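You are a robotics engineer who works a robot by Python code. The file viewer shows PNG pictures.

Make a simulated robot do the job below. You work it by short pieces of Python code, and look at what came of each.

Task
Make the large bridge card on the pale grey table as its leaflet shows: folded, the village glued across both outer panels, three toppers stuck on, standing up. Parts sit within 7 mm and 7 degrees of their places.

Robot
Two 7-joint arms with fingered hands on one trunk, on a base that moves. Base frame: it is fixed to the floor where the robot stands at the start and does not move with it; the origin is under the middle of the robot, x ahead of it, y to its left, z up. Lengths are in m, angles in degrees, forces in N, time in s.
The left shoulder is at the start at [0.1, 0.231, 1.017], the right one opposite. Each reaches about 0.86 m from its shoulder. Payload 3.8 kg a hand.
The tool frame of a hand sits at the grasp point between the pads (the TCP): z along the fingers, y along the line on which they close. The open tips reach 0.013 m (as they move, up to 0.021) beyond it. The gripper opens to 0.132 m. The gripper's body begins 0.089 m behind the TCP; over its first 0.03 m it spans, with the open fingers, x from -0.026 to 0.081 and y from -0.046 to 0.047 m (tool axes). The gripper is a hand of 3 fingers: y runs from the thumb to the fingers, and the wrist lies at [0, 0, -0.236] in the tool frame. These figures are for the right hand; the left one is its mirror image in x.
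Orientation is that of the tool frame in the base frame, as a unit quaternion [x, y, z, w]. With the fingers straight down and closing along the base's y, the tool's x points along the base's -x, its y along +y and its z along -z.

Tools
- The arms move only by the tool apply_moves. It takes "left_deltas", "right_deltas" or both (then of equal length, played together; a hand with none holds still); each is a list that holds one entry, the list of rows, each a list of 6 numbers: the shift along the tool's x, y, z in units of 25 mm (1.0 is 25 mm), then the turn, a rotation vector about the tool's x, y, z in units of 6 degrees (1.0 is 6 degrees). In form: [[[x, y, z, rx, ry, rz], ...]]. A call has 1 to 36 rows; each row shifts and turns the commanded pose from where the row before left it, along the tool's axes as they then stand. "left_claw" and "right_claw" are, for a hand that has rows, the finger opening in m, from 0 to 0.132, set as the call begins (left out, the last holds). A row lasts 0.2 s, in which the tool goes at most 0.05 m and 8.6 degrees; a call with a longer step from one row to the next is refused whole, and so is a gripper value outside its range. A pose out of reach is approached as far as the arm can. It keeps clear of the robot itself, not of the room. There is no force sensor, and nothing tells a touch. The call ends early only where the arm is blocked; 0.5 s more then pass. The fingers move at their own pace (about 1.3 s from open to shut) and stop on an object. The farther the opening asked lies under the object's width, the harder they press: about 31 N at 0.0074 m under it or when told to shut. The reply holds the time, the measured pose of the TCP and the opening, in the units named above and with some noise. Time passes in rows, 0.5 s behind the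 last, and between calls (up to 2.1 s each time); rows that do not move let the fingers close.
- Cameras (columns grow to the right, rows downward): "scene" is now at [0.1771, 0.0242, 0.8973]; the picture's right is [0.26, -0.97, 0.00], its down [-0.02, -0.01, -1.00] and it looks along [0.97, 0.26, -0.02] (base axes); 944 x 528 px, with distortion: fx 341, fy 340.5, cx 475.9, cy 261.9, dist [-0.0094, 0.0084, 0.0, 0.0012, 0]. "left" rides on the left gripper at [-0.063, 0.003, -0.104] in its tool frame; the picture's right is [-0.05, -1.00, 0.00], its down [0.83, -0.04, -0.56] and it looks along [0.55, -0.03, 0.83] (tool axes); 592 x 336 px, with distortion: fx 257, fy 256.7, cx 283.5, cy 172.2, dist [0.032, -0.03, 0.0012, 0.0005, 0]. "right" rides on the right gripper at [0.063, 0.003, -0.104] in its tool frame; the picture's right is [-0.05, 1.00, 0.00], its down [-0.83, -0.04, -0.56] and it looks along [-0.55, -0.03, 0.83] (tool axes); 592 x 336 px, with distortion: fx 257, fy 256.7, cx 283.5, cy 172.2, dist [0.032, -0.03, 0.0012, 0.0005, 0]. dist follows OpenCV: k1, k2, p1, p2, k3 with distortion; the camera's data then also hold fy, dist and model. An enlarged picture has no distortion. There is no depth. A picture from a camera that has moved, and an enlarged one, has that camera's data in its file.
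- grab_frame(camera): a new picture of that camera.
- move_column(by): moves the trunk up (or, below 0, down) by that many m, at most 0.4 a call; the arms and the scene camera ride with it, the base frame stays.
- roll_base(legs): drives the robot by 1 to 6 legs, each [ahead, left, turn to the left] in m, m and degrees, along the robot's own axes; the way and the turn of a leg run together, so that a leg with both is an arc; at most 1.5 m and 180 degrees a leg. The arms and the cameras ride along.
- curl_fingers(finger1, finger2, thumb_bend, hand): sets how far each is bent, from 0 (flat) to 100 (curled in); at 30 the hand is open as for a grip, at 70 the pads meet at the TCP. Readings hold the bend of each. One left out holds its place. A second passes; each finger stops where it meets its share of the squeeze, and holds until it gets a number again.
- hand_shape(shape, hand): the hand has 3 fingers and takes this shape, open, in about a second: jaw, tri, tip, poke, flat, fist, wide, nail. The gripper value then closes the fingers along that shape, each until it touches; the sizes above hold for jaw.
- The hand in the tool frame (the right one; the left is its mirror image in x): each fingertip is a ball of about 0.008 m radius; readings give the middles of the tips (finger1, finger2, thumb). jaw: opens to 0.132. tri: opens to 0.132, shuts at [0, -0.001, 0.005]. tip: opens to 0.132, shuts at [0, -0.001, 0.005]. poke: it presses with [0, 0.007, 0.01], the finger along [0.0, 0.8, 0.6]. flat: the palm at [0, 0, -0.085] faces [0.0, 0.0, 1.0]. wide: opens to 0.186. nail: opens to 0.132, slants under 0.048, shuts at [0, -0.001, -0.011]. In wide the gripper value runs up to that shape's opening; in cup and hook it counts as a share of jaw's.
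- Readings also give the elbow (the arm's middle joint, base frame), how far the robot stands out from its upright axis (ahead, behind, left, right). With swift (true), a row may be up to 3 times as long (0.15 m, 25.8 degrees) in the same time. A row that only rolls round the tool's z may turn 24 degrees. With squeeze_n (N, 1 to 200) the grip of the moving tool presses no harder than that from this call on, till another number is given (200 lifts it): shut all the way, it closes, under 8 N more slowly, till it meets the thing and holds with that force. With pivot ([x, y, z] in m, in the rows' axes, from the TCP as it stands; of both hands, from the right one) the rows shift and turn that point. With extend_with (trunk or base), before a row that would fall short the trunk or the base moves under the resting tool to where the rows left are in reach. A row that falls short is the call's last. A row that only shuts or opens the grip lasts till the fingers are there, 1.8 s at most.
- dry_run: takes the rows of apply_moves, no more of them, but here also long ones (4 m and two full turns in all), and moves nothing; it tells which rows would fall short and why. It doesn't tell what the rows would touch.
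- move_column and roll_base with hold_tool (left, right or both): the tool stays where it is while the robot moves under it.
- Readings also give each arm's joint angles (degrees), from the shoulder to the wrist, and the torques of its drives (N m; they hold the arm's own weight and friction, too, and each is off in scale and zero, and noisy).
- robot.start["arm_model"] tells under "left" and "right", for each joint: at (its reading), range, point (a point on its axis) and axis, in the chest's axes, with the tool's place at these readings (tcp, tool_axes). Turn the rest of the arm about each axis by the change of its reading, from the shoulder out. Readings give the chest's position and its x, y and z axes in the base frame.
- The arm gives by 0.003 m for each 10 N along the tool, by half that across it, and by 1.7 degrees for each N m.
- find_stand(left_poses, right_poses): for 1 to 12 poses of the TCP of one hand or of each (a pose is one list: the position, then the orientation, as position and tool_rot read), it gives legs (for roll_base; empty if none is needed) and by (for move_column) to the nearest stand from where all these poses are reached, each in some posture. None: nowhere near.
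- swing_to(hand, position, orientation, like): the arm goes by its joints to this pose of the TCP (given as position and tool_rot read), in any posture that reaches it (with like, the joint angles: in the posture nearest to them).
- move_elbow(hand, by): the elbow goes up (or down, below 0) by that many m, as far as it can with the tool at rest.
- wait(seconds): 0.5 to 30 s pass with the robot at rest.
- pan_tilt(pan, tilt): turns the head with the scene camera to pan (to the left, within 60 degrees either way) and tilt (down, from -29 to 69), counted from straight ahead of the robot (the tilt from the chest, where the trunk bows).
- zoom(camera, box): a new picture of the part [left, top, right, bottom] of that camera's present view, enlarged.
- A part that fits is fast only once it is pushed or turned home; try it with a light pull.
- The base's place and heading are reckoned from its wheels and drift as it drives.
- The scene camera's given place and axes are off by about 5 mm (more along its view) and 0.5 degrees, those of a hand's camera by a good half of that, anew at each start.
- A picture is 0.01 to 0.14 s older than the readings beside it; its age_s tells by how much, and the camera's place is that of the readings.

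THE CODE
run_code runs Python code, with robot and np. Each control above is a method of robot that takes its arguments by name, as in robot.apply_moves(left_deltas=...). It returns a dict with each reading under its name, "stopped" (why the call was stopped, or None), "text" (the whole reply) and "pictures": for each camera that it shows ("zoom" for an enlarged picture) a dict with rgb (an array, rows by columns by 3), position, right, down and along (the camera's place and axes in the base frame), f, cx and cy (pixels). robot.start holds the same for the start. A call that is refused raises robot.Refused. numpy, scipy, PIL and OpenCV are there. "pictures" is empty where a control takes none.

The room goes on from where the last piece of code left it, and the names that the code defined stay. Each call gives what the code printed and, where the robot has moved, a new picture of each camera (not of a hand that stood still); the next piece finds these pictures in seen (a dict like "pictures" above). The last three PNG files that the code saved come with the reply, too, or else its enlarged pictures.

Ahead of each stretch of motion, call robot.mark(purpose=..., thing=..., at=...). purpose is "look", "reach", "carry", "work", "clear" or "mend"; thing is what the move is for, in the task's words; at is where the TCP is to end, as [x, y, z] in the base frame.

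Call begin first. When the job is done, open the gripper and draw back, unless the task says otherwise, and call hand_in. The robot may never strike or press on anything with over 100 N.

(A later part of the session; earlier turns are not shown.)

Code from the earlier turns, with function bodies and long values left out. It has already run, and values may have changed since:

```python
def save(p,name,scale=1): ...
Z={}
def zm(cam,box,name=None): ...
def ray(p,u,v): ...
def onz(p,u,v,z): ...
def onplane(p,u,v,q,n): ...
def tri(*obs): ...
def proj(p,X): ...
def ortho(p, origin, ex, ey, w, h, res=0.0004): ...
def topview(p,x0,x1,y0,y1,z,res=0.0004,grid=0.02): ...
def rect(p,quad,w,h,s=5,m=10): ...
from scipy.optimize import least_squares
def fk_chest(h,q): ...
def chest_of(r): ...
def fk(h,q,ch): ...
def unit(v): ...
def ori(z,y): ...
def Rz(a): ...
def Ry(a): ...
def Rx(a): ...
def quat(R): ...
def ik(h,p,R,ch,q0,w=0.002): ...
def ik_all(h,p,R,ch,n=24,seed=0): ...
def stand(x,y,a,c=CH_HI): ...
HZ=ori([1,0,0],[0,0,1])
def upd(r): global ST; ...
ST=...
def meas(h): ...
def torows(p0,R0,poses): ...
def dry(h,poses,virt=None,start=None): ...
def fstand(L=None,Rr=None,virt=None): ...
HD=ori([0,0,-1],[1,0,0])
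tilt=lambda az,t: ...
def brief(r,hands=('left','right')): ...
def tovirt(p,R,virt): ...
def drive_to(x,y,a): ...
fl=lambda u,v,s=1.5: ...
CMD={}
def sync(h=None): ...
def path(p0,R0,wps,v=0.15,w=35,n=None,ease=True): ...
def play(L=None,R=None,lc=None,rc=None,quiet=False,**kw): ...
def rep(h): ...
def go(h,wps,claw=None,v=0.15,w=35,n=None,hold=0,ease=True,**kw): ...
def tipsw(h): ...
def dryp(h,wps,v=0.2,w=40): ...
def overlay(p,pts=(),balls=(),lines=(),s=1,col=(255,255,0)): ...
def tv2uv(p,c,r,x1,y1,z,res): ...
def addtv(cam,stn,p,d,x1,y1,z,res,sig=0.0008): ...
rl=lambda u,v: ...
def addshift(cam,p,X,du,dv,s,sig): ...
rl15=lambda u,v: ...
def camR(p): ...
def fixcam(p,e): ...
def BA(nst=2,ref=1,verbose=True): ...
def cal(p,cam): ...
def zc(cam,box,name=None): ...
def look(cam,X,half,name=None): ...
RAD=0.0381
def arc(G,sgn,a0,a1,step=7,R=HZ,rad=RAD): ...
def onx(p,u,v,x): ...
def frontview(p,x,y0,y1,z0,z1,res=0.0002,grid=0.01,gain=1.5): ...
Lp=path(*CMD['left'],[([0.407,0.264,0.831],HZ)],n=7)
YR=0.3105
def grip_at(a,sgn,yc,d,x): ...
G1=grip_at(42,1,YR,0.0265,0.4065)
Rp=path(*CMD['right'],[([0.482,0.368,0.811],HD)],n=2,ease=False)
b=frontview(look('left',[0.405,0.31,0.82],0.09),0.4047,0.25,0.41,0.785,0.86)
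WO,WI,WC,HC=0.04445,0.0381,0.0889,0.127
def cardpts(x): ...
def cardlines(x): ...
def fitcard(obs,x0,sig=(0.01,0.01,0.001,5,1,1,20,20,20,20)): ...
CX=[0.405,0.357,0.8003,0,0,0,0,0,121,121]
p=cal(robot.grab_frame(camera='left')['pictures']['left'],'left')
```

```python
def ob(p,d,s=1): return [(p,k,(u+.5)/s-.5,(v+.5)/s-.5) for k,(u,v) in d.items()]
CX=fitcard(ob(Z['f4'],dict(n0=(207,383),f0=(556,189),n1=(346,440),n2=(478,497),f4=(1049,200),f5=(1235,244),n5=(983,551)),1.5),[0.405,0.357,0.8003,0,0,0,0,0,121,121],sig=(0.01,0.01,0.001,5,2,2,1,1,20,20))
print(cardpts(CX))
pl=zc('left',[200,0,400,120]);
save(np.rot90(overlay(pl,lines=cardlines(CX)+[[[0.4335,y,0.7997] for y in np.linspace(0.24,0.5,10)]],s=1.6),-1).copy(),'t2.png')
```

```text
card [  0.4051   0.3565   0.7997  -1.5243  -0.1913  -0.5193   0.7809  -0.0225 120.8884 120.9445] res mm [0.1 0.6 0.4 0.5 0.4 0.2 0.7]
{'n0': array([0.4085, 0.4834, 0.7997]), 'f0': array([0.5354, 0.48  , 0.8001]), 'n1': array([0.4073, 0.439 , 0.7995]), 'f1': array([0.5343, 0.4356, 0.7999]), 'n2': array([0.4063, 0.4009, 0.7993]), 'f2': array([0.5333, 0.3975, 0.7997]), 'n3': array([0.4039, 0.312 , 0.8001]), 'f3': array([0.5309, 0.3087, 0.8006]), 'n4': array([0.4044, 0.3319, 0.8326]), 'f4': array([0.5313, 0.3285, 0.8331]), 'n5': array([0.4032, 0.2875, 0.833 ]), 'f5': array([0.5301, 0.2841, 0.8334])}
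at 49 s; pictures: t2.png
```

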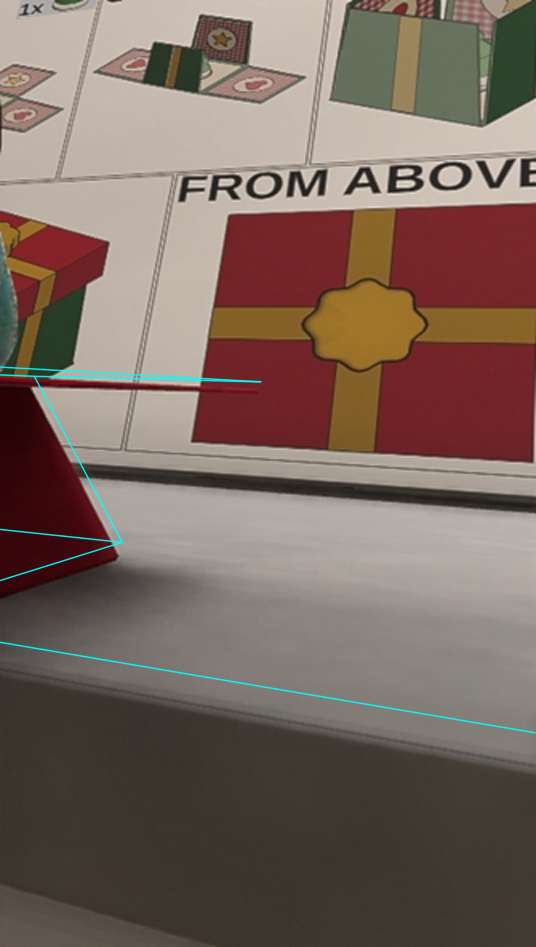

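```python
YR=0.312
r=play(L=[(grip_at(a,1,YR,0.0265,0.4065)+[0,0,-0.001],HZ) for a in [128,132,136,140,141,141,141,141,141,141]])
b=frontview(look('left',[0.405,0.31,0.82],0.09),0.404,0.25,0.41,0.785,0.86)
save(b,'t2.png')
p=look('scene',[0.45,0.37,0.81],0.15,'f4')
save(overlay(p,s=1.5),'t3.png')
```

```text
t 51.5 left [0.4069 0.3132 0.8252] err mm [ 0.4 -1.9  2.4] rot [ 0.2 -0.2 -0.3] open 0.0002 bend [70.0, 70.0, 70.0]
    q [0.7, 20.5, -44.6, 125.6, -76.7, -26.9, 74.2] elbow [-0.0981, 0.4471, 0.8165] tq [-2.06, 0.47, -0.71, 4.01, 0.03, -0.24, 0.09]
    tips [[-0.0118, 0.0075, 0.0056], [0.0121, 0.0067, 0.005], [-0.0002, -0.0051, 0.0038]]
at 52 s; pictures: scene, left, t2.png, t3.png
```

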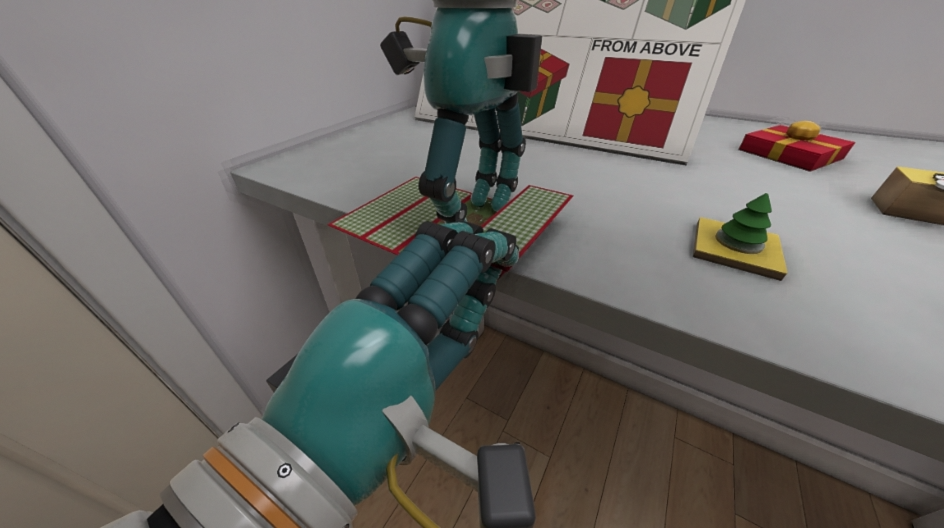

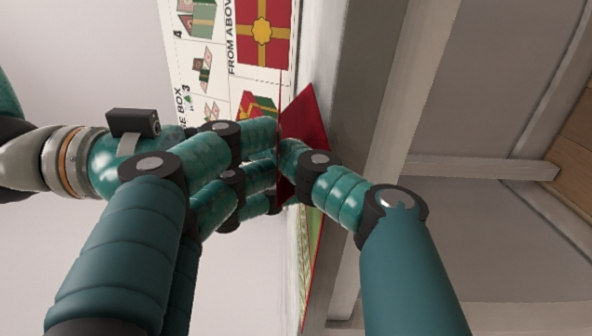

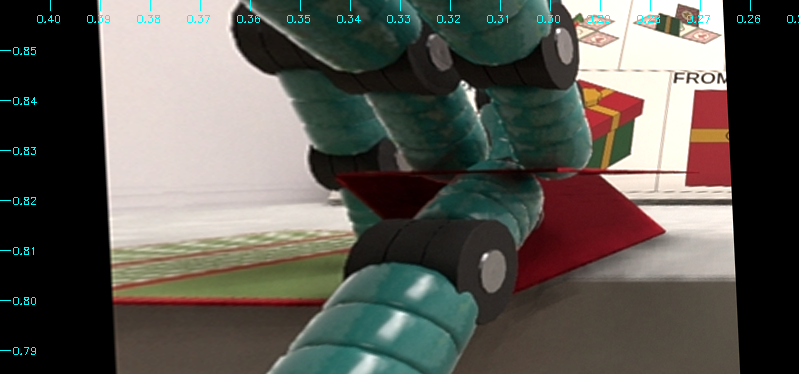

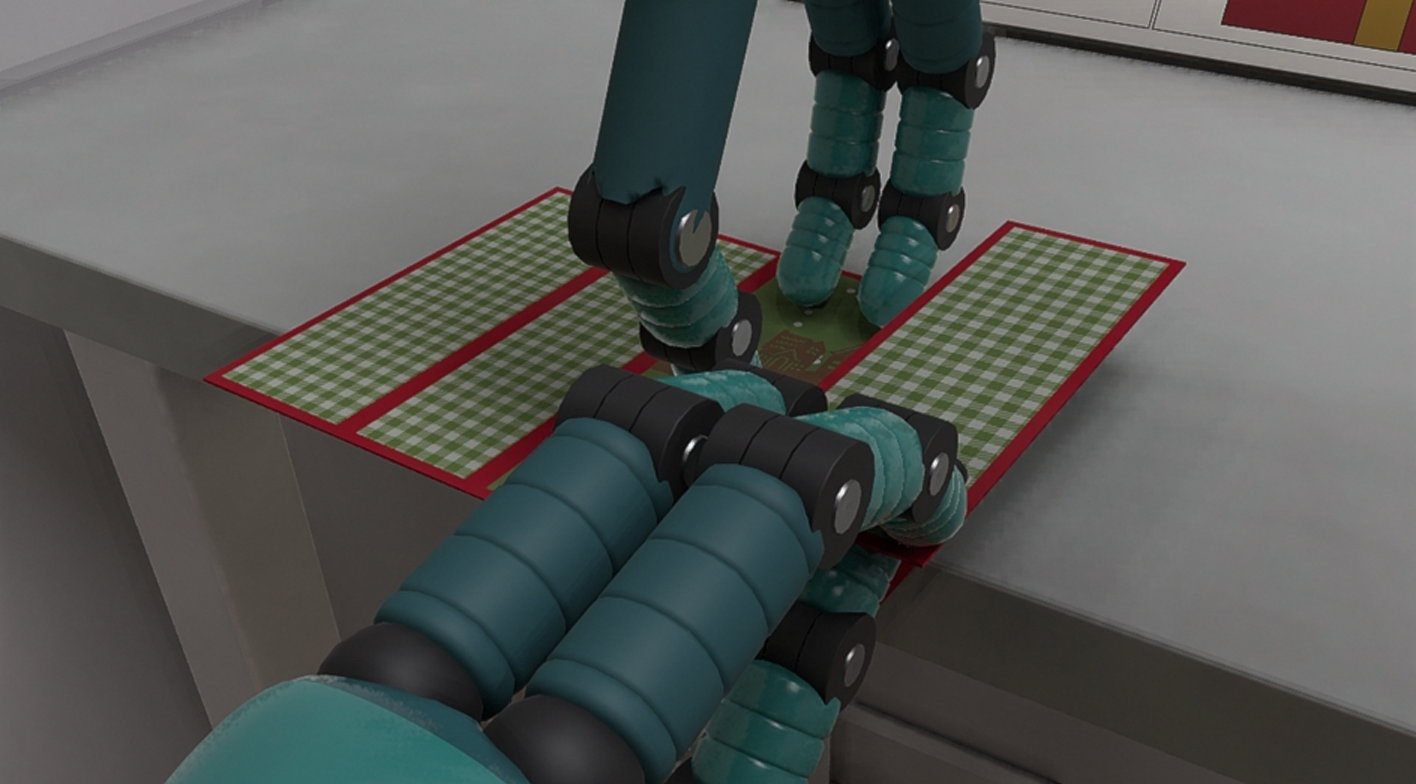

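```python
r=play(L=[(grip_at(a,1,YR,0.0265,0.4065),HZ) for a in [136,128,118,108,98,91,88]],quiet=True)
r=go('left',[CMD['left']],claw=0.024,n=3,ease=False)
b=frontview(look('left',[0.405,0.30,0.82],0.09),0.404,0.23,0.39,0.785,0.86)
save(b,'t2.png')
p=look('scene',[0.45,0.37,0.81],0.15,'f4')
save(overlay(p,s=1.5),'t3.png')
```

```text
t 55.2 left [0.4069 0.2838 0.8387] err mm [ 0.4 -0.4  0.8] rot [0.2 0.  0. ] open 0.0229 bend [63.0, 62.0, 63.0]
    q [0.8, 16.8, -48.7, 126.5, -75.1, -29.7, 67.4] elbow [-0.0907, 0.4227, 0.8131] tq [-0.02, -1.85, -1.18, 6.6, -0.39, 0.35, 0.08]
    tips [[-0.0124, 0.0199, 0.0049], [0.0126, 0.0198, 0.0058], [0.0003, -0.0203, 0.0044]]
at 55 s; pictures: scene, left, t2.png, t3.png
```

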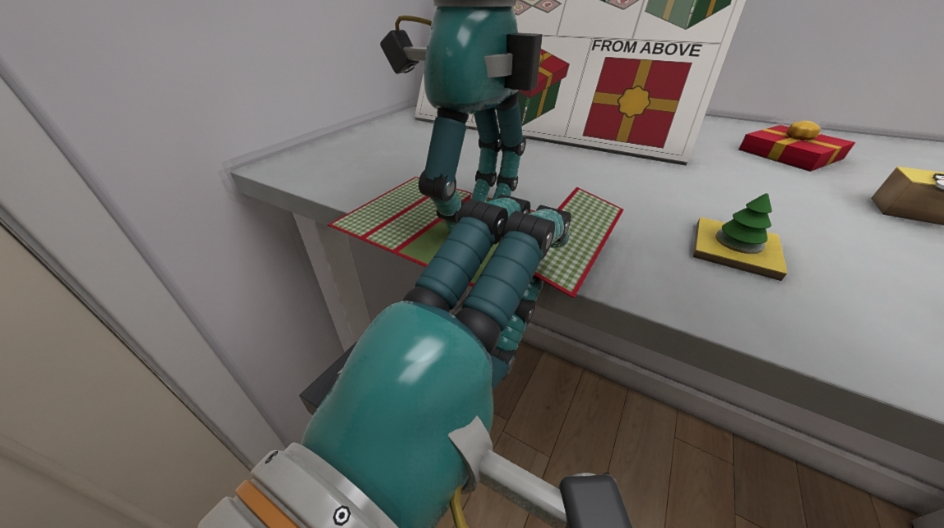

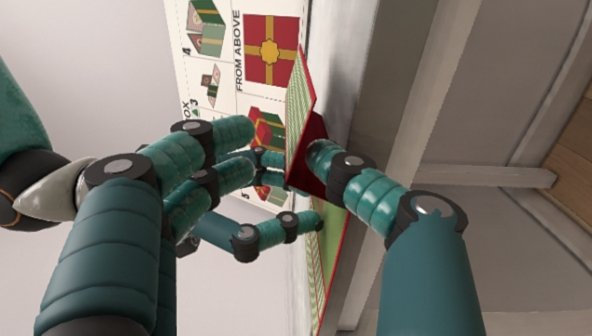

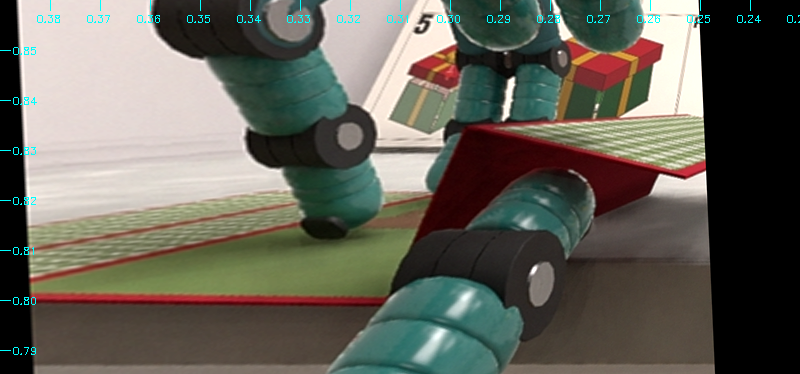

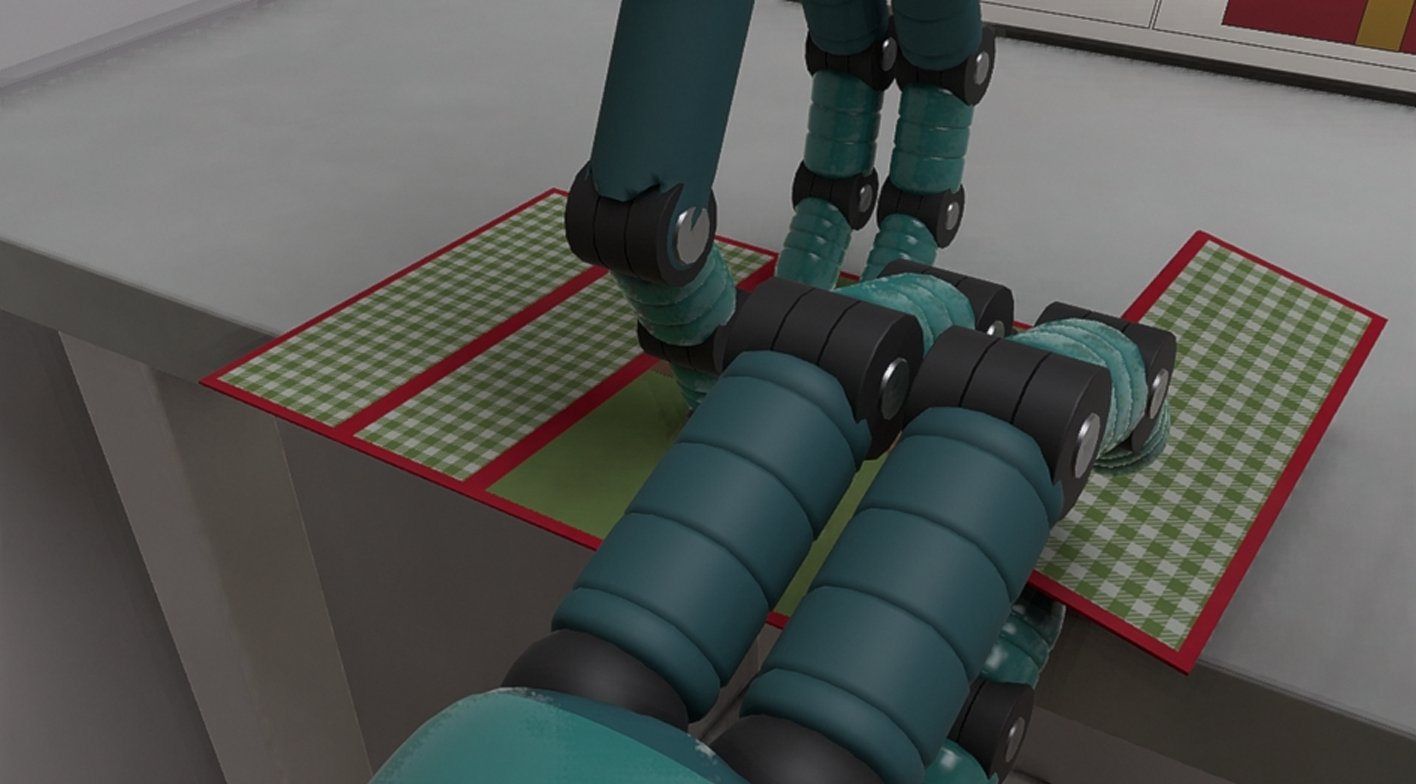

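```python
XG=0.4065
r=go('left',[(grip_at(74,1,YR,0.026,XG),HZ)],v=0.03,quiet=True)
r=go('left',[CMD['left']],claw=0.0,n=2,ease=False,squeeze_n=10,quiet=True)
r=play(L=[(grip_at(a,1,YR,0.026,XG)+[0,0,-0.0005],HZ) for a in [78,86,96,106,116,125,132,137,139]])
def press_at(th,ph,sgn,yc,x,d=0.022,up=0.015):
    th_,ph_=np.radians([th,ph])
    C=np.array([x,yc-sgn*RAD*np.cos(th_),0.8003+RAD*np.sin(th_)])
    e=np.array([0,-sgn*np.cos(ph_),np.sin(ph_)]);n=np.array([0,sgn*np.sin(ph_),np.cos(ph_)])
    return C+d*e+up*n,Rx(-sgn*ph)@HD
print(press_at(139,0,1,0.310,0.486),press_at(166,10,1,0.310,0.486))
pp=press_at(139,0,1,0.310,0.486)[0]
r=go('right',[([0.484,0.367,0.838],HD),([0.486,0.345,0.85],HD),(pp+[0,0.002,0.008],HD),(pp+[0,0,0.0003],HD)],v=0.05)
b=frontview(look('left',[0.405,0.31,0.82],0.09),0.404,0.25,0.41,0.785,0.86)
save(b,'t2.png')
p=look('scene',[0.45,0.33,0.82],0.10,'f4')
save(overlay(p,s=1.2),'t3.png')
```

```text
t 60.3 left [0.4083 0.3127 0.829 ] err mm [ 1.8 -2.1  4.7] rot [-0.1 -0.2 -0.1] open 0.0001 bend [71.0, 70.0, 72.0]
    q [0.6, 20.2, -44.5, 126.1, -75.8, -26.9, 73.2] elbow [-0.0962, 0.4437, 0.8183] tq [-3.44, 1.02, -0.22, 2.14, 0.27, -0.51, 0.13]
    tips [[-0.0114, 0.006, 0.005], [0.0127, 0.0083, 0.0051], [-0.0003, -0.0058, 0.0023]]
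(array([0.486 , 0.3168, 0.8403]), array([[ 0.,  1.,  0.],
       [ 1.,  0.,  0.],
       [ 0.,  0., -1.]])) (array([0.486 , 0.3279, 0.8281]), array([[ 0.    ,  1.    ,  0.    ],
       [ 0.9848,  0.    , -0.1736],
       [-0.1736,  0.    , -0.9848]]))
t 63.0 right [0.4878 0.3155 0.8437] err mm [ 1.8 -1.3  3.1] rot [-0.2 -0.2  0.2] open 0.0406 bend [58.0, 58.0, 57.0]
    q [120.1, 37.7, -100.4, 99.6, 99.9, -65.8, 105.1] elbow [0.5303, 0.0498, 1.1965] tq [13.17, 4.82, 4.38, -1.3, 0.15, 0.03, -0.01]
    tips [[0.0119, 0.0278, 0.0048], [-0.012, 0.0279, 0.0054], [-0.0003, -0.0286, 0.0035]]
at 63 s; pictures: scene, right, left, t2.png, t3.png
```

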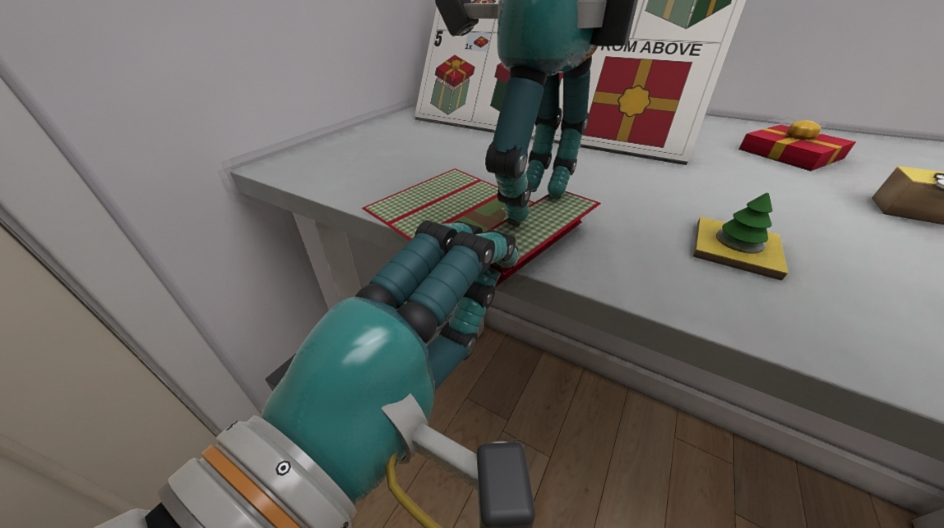

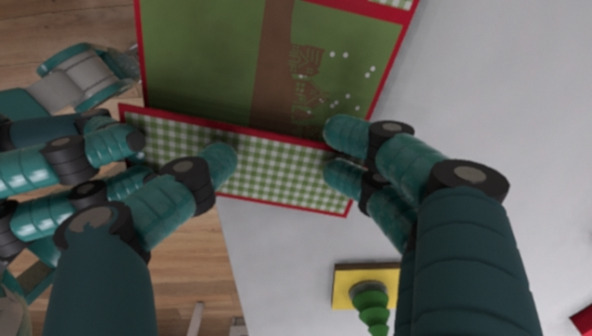

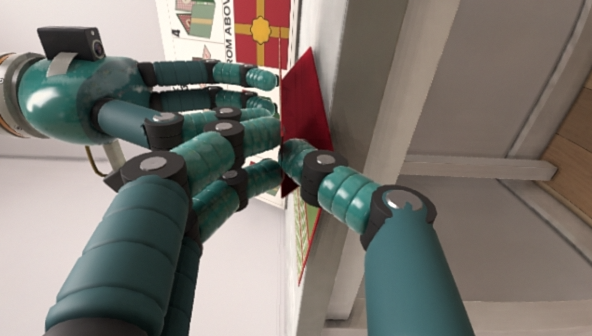

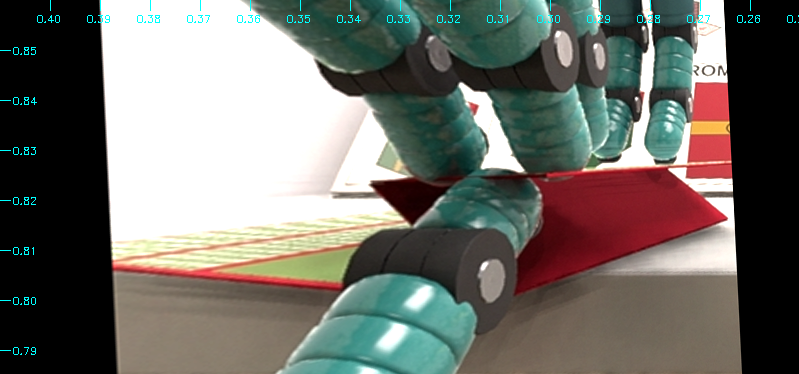

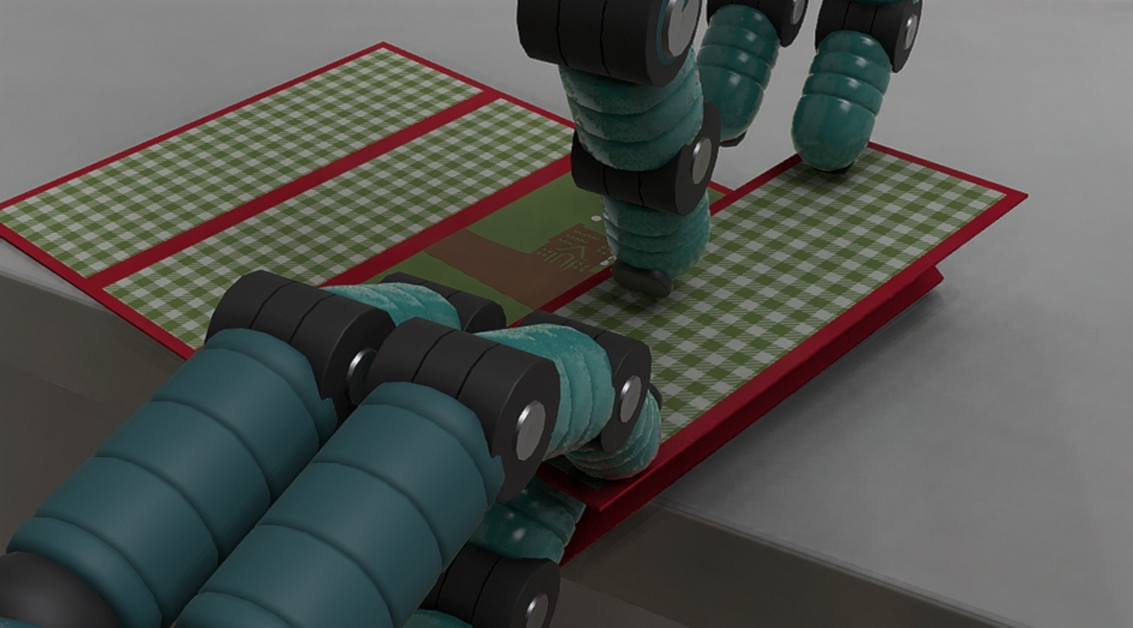

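```python
rep('left')
Rr=cal(seen['right'],'right')
CX=fitcard(ob(Z['f4'],dict(f0=(383,42),f1=(492,90),n1=(88,288),f5=(1029,196),n5=(598,508),f3=(944,279)),1.2)+ob(Rr,dict(n4=(118,103),f5=(347,216))),[0.415,0.35,0.8003,-12,0,0,0,0,140,137],sig=(0.02,0.02,0.001,15,2,2,1,1,20,20))
for k,v in cardpts(CX).items(): print(k,v)
save(overlay(Rr,lines=cardlines(CX),balls=tipsw('right'),s=2),'t1.png')
```

```text
t 63.0 left [0.408  0.3146 0.8256] err mm [ 1.5 -0.2  1.3] rot [ 0.1  0.1 -0.2] open 0.0001 bend [71.0, 71.0, 71.0]
    q [0.5, 20.3, -44.5, 125.9, -75.7, -26.9, 73.2] elbow [-0.0963, 0.4457, 0.8201] tq [-0.04, -0.87, -0.93, 5.87, -0.21, 0.12, 0.05]
    tips [[-0.0114, 0.006, 0.005], [0.0117, 0.0045, 0.0037], [-0.0002, -0.008, 0.0037]]
card [  0.4161   0.3554   0.7995 -13.7964  -1.485    1.003   -0.4167   0.4851 144.7055 141.0321] res mm [0.6 2.1 0.6 0.9 1.2 1.  0.2 0.8]
n0 [0.4464 0.4787 0.8007]
f0 [0.5697 0.4484 0.804 ]
n1 [0.4358 0.4355 0.8007]
f1 [0.5591 0.4052 0.804 ]
n2 [0.4267 0.3985 0.8003]
f2 [0.55   0.3682 0.8036]
n3 [0.4055 0.3122 0.7987]
f3 [0.5288 0.2819 0.802 ]
n4 [0.4123 0.3421 0.8213]
f4 [0.5356 0.3119 0.8246]
n5 [0.4017 0.299  0.8233]
f5 [0.5249 0.2688 0.8266]
at 63 s; pictures: t1.png
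```

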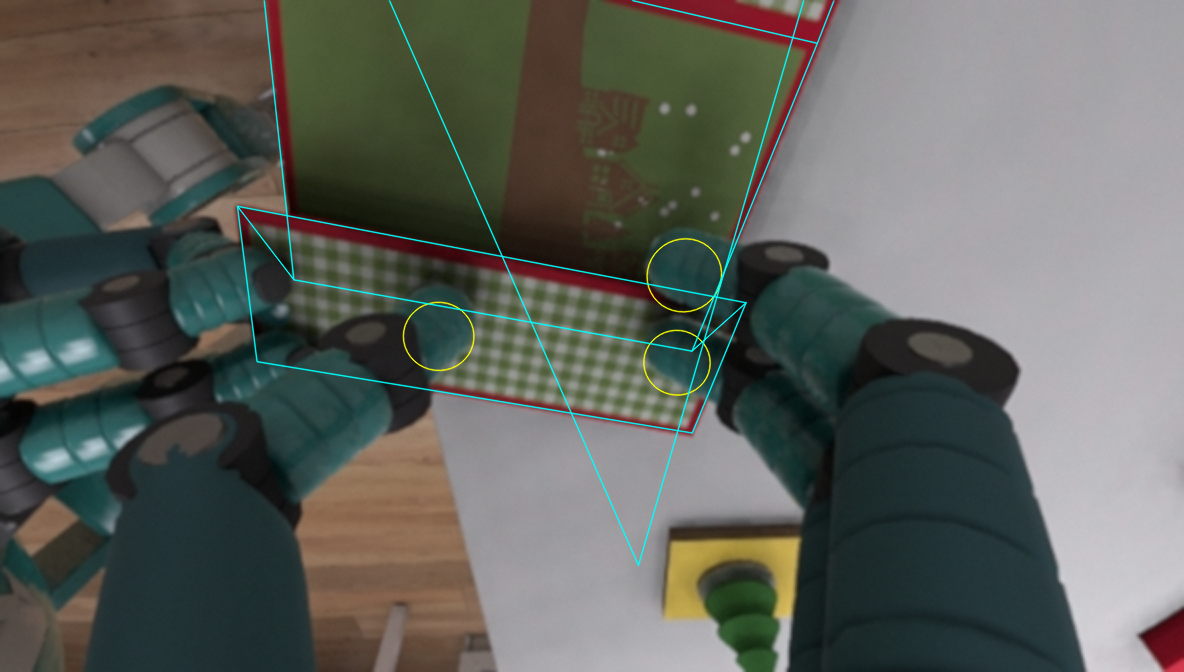

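```python
CMD['right']=(meas('right')[0],CMD['right'][1])
def press2(th,ph,sgn,cx,cy,yaw,v=0.078,d=0.021,up=0.015):
    p,R=press_at(th,ph,sgn,-sgn*WC/2,v,d,up)
    return Rz(yaw)@p+[cx,cy,0],Rz(yaw)@R
CP=(0.4161,0.3554,-13.8)
pp,RR=press2(143,3,1,*CP);print(pp)
r=go('right',[(pp+[0,0.002,0.005],RR),(pp,RR)],v=0.03,w=20)
p=look('left',[0.48,0.30,0.825],0.04)
save(np.rot90(overlay(p,s=1.6),-1).copy(),'t2.png')
p=look('scene',[0.46,0.31,0.82],0.09,'f4')
save(overlay(p,s=1.2),'t3.png')
```

```text
[0.4837 0.3036 0.8393]
t 65.0 right [0.4829 0.3054 0.8391] err mm [-0.8  1.8 -0.2] rot [ 0.  -0.2 -0. ] open 0.0406 bend [58.0, 58.0, 57.0]
    q [120.5, 37.2, -102.0, 99.5, 101.9, -66.8, 118.3] elbow [0.5327, 0.0472, 1.1989] tq [12.0, 4.27, 3.19, -1.02, 0.17, 0.08, -0.01]
    tips [[0.0119, 0.0278, 0.0048], [-0.0117, 0.0273, 0.0052], [-0.0003, -0.0286, 0.0035]]
at 65 s; pictures: scene, right, t2.png, t3.png
```

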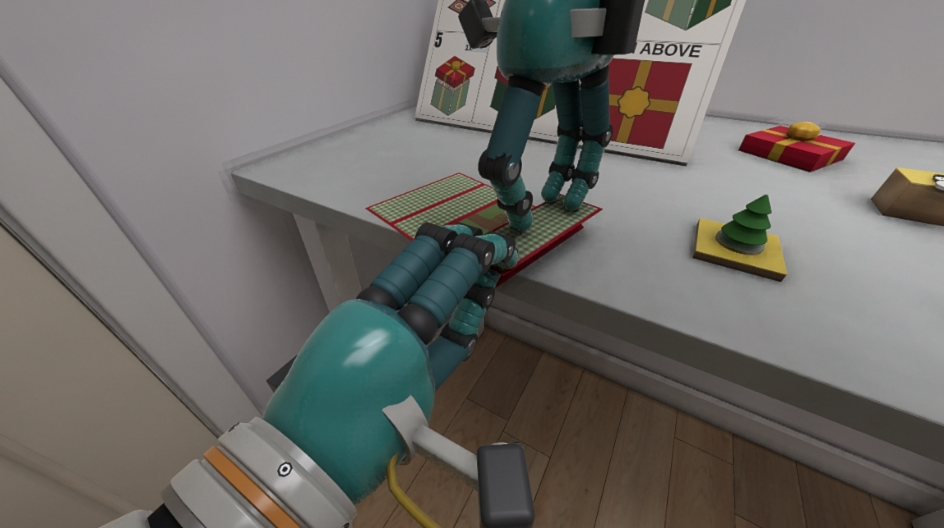

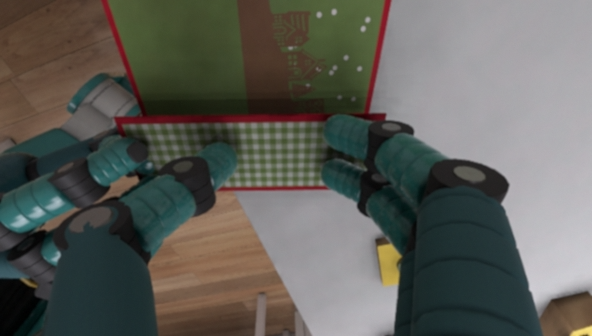

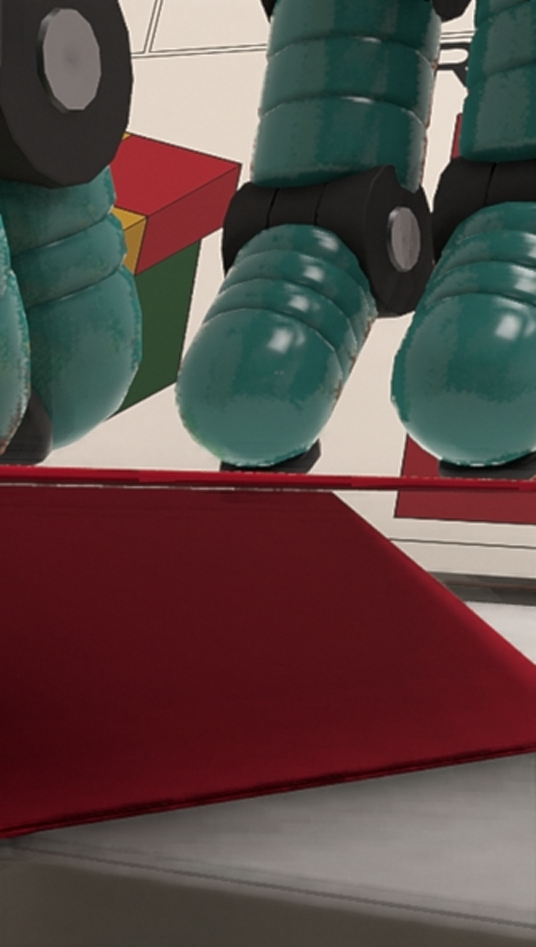

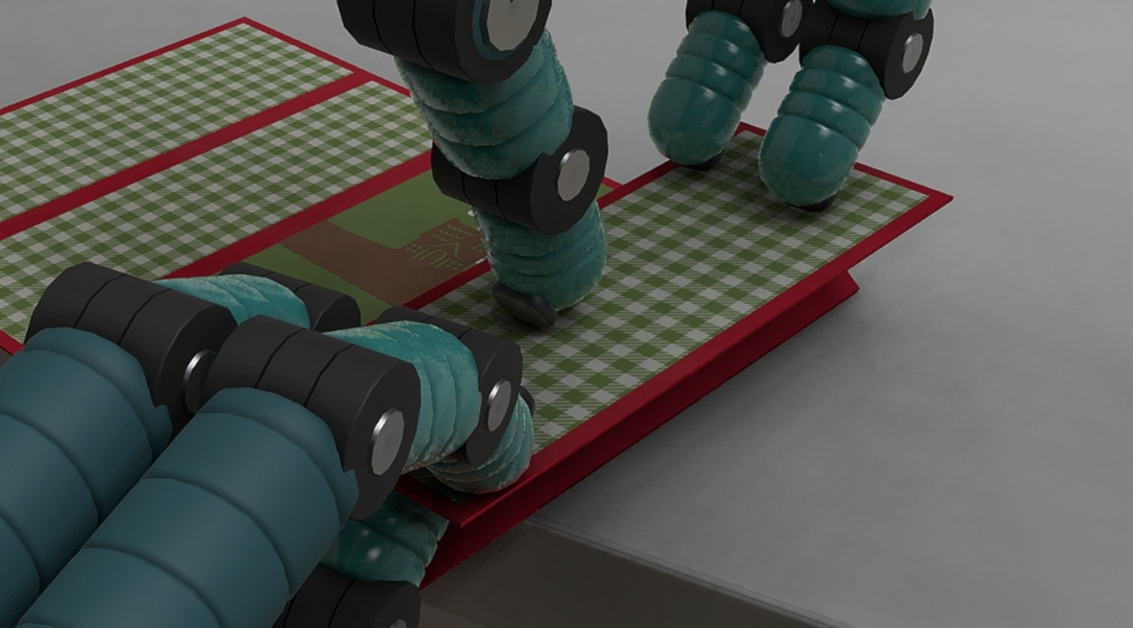

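```python
CP=(0.4155,0.351,-15.0)
pp,RR=press2(143,3,1,*CP);print(pp)
r=go('right',[(pp+[0,0,-0.0005],RR)],n=2,ease=False,quiet=True)
pl=CMD['left'][0]
Lp=[(pl+[0,0,0.0015],HZ),(pl+[0,-0.001,0.002],HZ)]+path(pl+[0,-0.001,0.002],HZ,[(np.array([0.365,0.315,0.826]),HZ)],v=0.05)
r=play(L=Lp,lc=0.007)
rep('right')
p=look('left',[0.43,0.32,0.815],0.07,'fl')
save(np.rot90(overlay(p,s=1.6),-1).copy(),'t2.png')
p=look('scene',[0.47,0.35,0.82],0.14,'f4')
save(overlay(p,s=1.5),'t3.png')
```

```text
[0.482  0.2978 0.8393]
t 68.3 left [0.3659 0.3146 0.8271] err mm [ 0.9 -0.4  1.1] rot [ 0.   0.1 -0.1] open 0.0084 bend [68.0, 68.0, 67.0]
    q [-6.6, 23.6, -45.7, 129.4, -86.2, -26.1, 81.4] elbow [-0.1398, 0.4482, 0.8372] tq [-1.3, -0.49, -0.92, 6.22, -0.4, 0.12, 0.11]
    tips [[-0.0125, 0.0105, 0.0054], [0.0117, 0.0126, 0.0049], [0.0001, -0.0121, 0.0024]]
t 68.3 right [0.4804 0.2984 0.8367] err mm [-1.6  0.6 -2.1] rot [-0.1 -0.1  0. ] open 0.0411 bend [58.0, 58.0, 57.0]
    q [120.5, 37.9, -102.3, 100.8, 101.5, -66.5, 120.0] elbow [0.53, 0.0425, 1.2024] tq [12.99, 4.76, 4.58, -1.58, 0.09, 0.03, -0.05]
    tips [[0.0119, 0.0278, 0.0048], [-0.0124, 0.0265, 0.0048], [-0.0006, -0.0283, 0.0032]]
at 68 s; pictures: scene, right, left, t2.png, t3.png
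```

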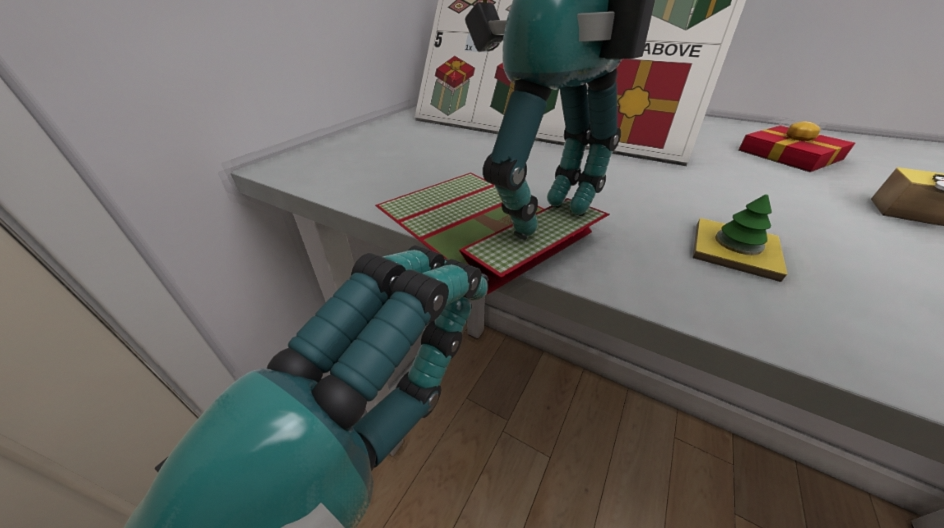

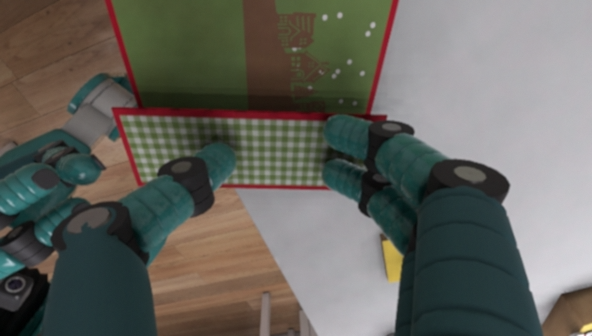

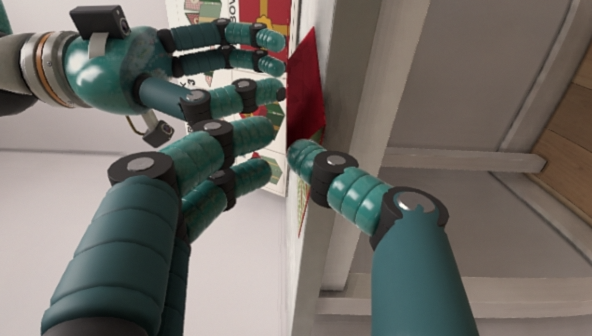

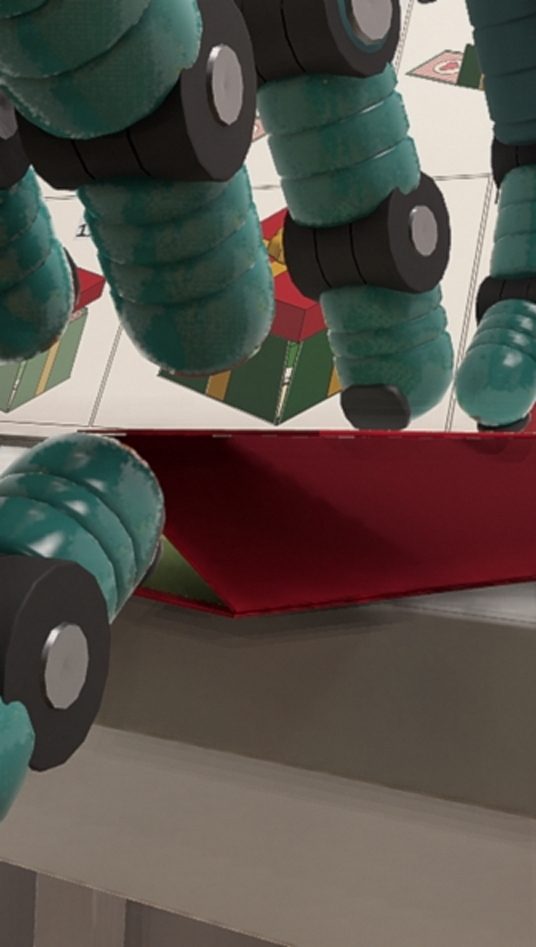

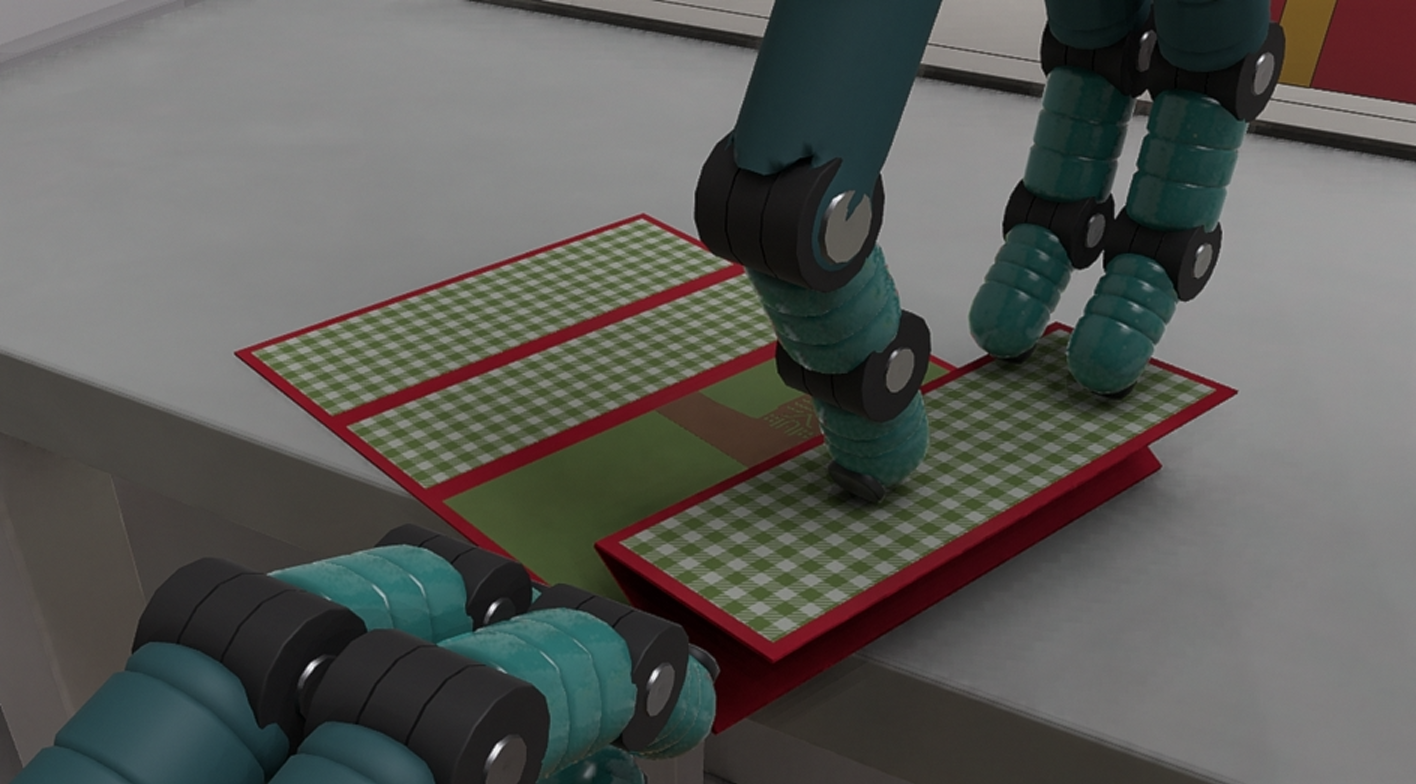

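```python
CX=fitcard(ob(Z['f4'],dict(n0=(234,354),f0=(643,213),n1=(337,423),n2=(433,497),f4=(1058,323),f5=(1238,392),n5=(775,662),n4=(595,545),f3=(1162,467),n3=(716,735)),1.5),[0.415,0.35,0.8003,-18,0,0,0,0,143,140],sig=(0.02,0.02,0.002,15,0.5,0.5,1,1,20,20))
for k,v in cardpts(CX).items(): print(k,v)
t=tipsw('right');print((t-CX[:3])@Rz(CX[3]))
pm,Rm=meas('right');print((pm-CX[:3])@Rz(CX[3]))
```

```text
card [  0.4183   0.3539   0.7998 -19.4845  -0.1857   0.7889  -0.8036   0.989  147.5258 143.3462] res mm [0.8 0.7 1.1 1.2 0.5 0.3 0.3 0.5 0.4 0.7]
n0 [0.4607 0.4736 0.7996]
f0 [0.5804 0.4312 0.8   ]
n1 [0.4458 0.4317 0.8004]
f1 [0.5656 0.3893 0.8008]
n2 [0.4331 0.3958 0.8004]
f2 [0.5528 0.3534 0.8008]
n3 [0.4035 0.312  0.7992]
f3 [0.5232 0.2696 0.7996]
n4 [0.414  0.342  0.8201]
f4 [0.5338 0.2997 0.8205]
n5 [0.3992 0.3002 0.8227]
f5 [0.5189 0.2578 0.8231]
[[ 0.1039 -0.0178  0.0315]
 [ 0.1045 -0.0421  0.0328]
 [ 0.0489 -0.0346  0.0337]]
[ 0.0771 -0.0316  0.0369]
at 68 s; pictures: none, as the robot has not moved
```

```python
CP=(0.4183,0.3539,-19.5)
p0,R0=CMD['right']
base=press2(147.5,3,1,*CP,d=0.0193)
def prel(th,ph):
    p,R=press2(th,ph,1,*CP,d=0.0193);return p0+p-base[0],R@base[1].T@R0
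r=play(R=[prel(*a) for a in [(150,4),(154,5.5),(158,7),(162,8.5),(164,9.5),(165,10),(165,10),(165,10),(165,10)]])
p=look('left',[0.41,0.32,0.81],0.04,'fl')
save(np.rot90(overlay(p,s=1.6),-1).copy(),'t2.png')
p=look('scene',[0.47,0.35,0.82],0.14,'f4')
save(overlay(p,s=1.5),'t3.png')
```

```text
t 70.2 right [0.4836 0.3044 0.8301] err mm [-0.6  0.3 -0.2] rot [ 0.1 -0.   0.3] open 0.0396 bend [58.0, 58.0, 58.0]
    q [119.2, 32.4, -102.0, 91.5, 106.8, -73.0, 114.7] elbow [0.523, 0.0708, 1.1846] tq [13.23, 5.48, 4.39, -1.44, 0.22, -0.11, 0.0]
    tips [[0.0119, 0.0278, 0.0048], [-0.0116, 0.0278, 0.0053], [0.0004, -0.0289, 0.0035]]
at 70 s; pictures: scene, right, t2.png, t3.png
```

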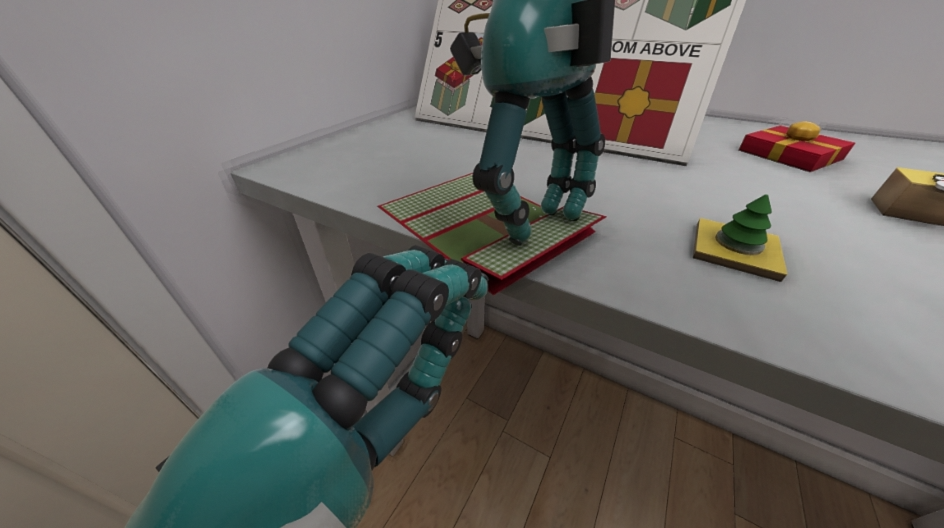

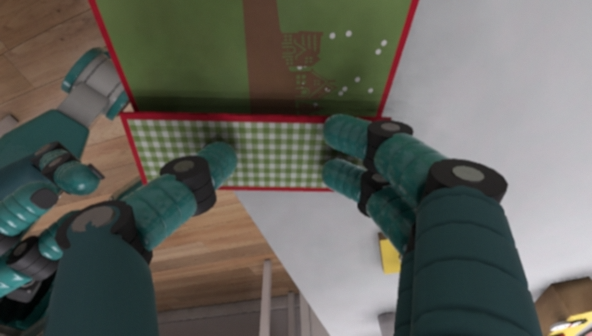

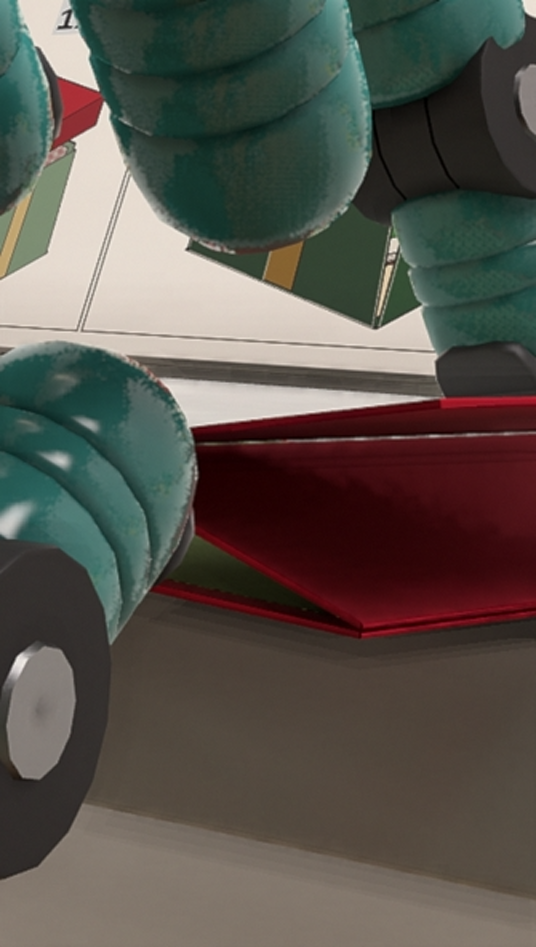

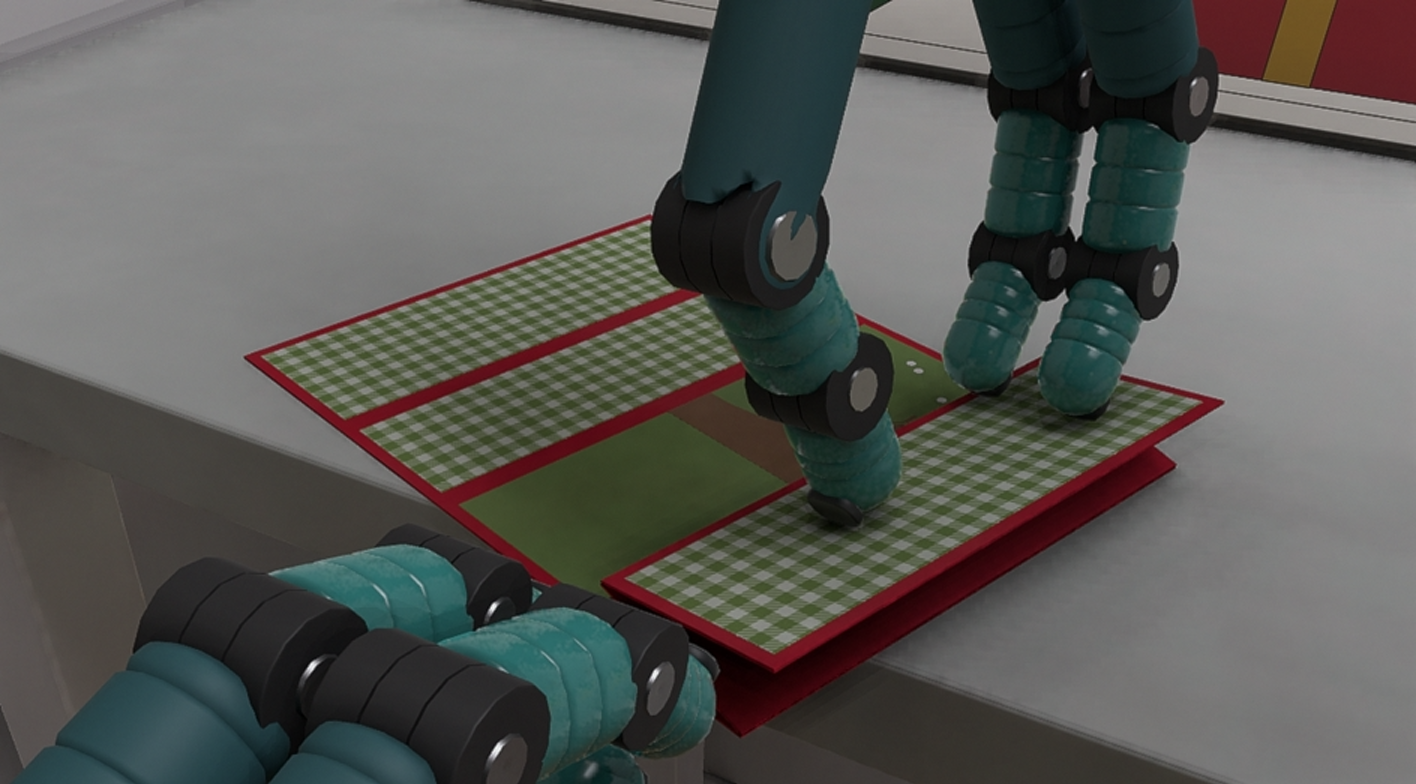

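```python
CX=fitcard(ob(Z['f4'],dict(n0=(244,357),n1=(349,427),n2=(447,500),f5=(1224,402),n5=(778,672),n4=(601,582),f3=(1176,466),n3=(741,737)),1.5),[0.418,0.352,0.8003,-19,0,0,0,0,160,150],sig=(0.02,0.02,0.002,15,0.3,0.3,0.5,0.5,20,20))
def rot2(u,v,s=1.6,H=335): return ((v+.5)/s-.5,(round(H*s)-1-u+.5)/s-.5)
def onnear(p,uv,CX):
    R=Rz(CX[3]);return (onplane(p,*uv,CX[:3],R[:,0])-CX[:3])@R
pts=[onnear(Z['fl'],rot2(*q),CX) for q in [(360,633),(197,530),(152,590),(195,428),(443,398)]]
print(np.array(pts))
ang=lambda a,b:np.degrees(np.arctan2(b[2]-a[2],-(b[1]-a[1])))
print('wall',ang(pts[0],pts[1]),'centre',ang(pts[2],pts[0]),'outer',ang(pts[3],pts[4]))
```

```text
card [  0.4194   0.3504   0.7998 -18.9891  -0.0756   0.4844  -0.4733   0.4564 164.5719 153.6893] res mm [0.9 0.9 1.  0.4 0.2 0.5 0.2 0.7]
[[ 0.     -0.0439 -0.0007]
 [-0.     -0.0251  0.005 ]
 [ 0.     -0.0198 -0.0011]
 [-0.     -0.0243  0.014 ]
 [-0.     -0.051   0.0187]]
wall 162.91102998431026 centre 0.922434753696795 outer 10.172367889151134
at 70 s; pictures: none, as the robot has not moved
```

```python
seq=[(167,10),(168.5,10),(168.5,10),(168.5,10),(168.5,10),(168.5,10)]
r=play(R=[prel(*a) for a in seq])
seq=[(165,10),(158,9),(149,8),(139,7),(128,5),(117,4),(106,2),(97,1),(90,0)]
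ps=[prel(*a) for a in seq]
ps+= [(ps[-1][0]+[0,0,dz],ps[-1][1]) for dz in (0.004,0.009,0.012)]
r=play(R=ps)
p=look('left',[0.41,0.31,0.82],0.06,'fl')
save(np.rot90(overlay(p,s=1.6),-1).copy(),'t2.png')
p=look('scene',[0.47,0.35,0.82],0.15,'f4')
save(overlay(p,s=1.5),'t3.png')
```

```text
t 71.7 right [0.4834 0.3053 0.8271] err mm [-1.   0.7 -1. ] rot [ 0.1 -0.   0.3] open 0.0399 bend [58.0, 58.0, 58.0]
    q [119.0, 32.3, -102.1, 91.4, 106.6, -72.9, 114.8] elbow [0.5235, 0.0726, 1.1849] tq [13.31, 5.87, 4.52, -1.55, 0.22, -0.24, -0.01]
    tips [[0.0119, 0.0278, 0.0048], [-0.0116, 0.0278, 0.0053], [0.0004, -0.0289, 0.0035]]
t 74.6 right [0.4687 0.2682 0.8663] err mm [-2.3  1.5 -1.1] rot [-0.1 -0.2  0.1] open 0.0401 bend [58.0, 58.0, 58.0]
    q [123.2, 45.9, -102.0, 112.4, 99.2, -64.6, 124.6] elbow [0.5289, 0.0032, 1.2273] tq [12.21, 4.82, 4.69, -1.52, 0.21, -0.09, -0.03]
    tips [[0.0119, 0.0278, 0.0048], [-0.0116, 0.0278, 0.0053], [0.0004, -0.0289, 0.0035]]
at 75 s; pictures: scene, right, t2.png, t3.png
```

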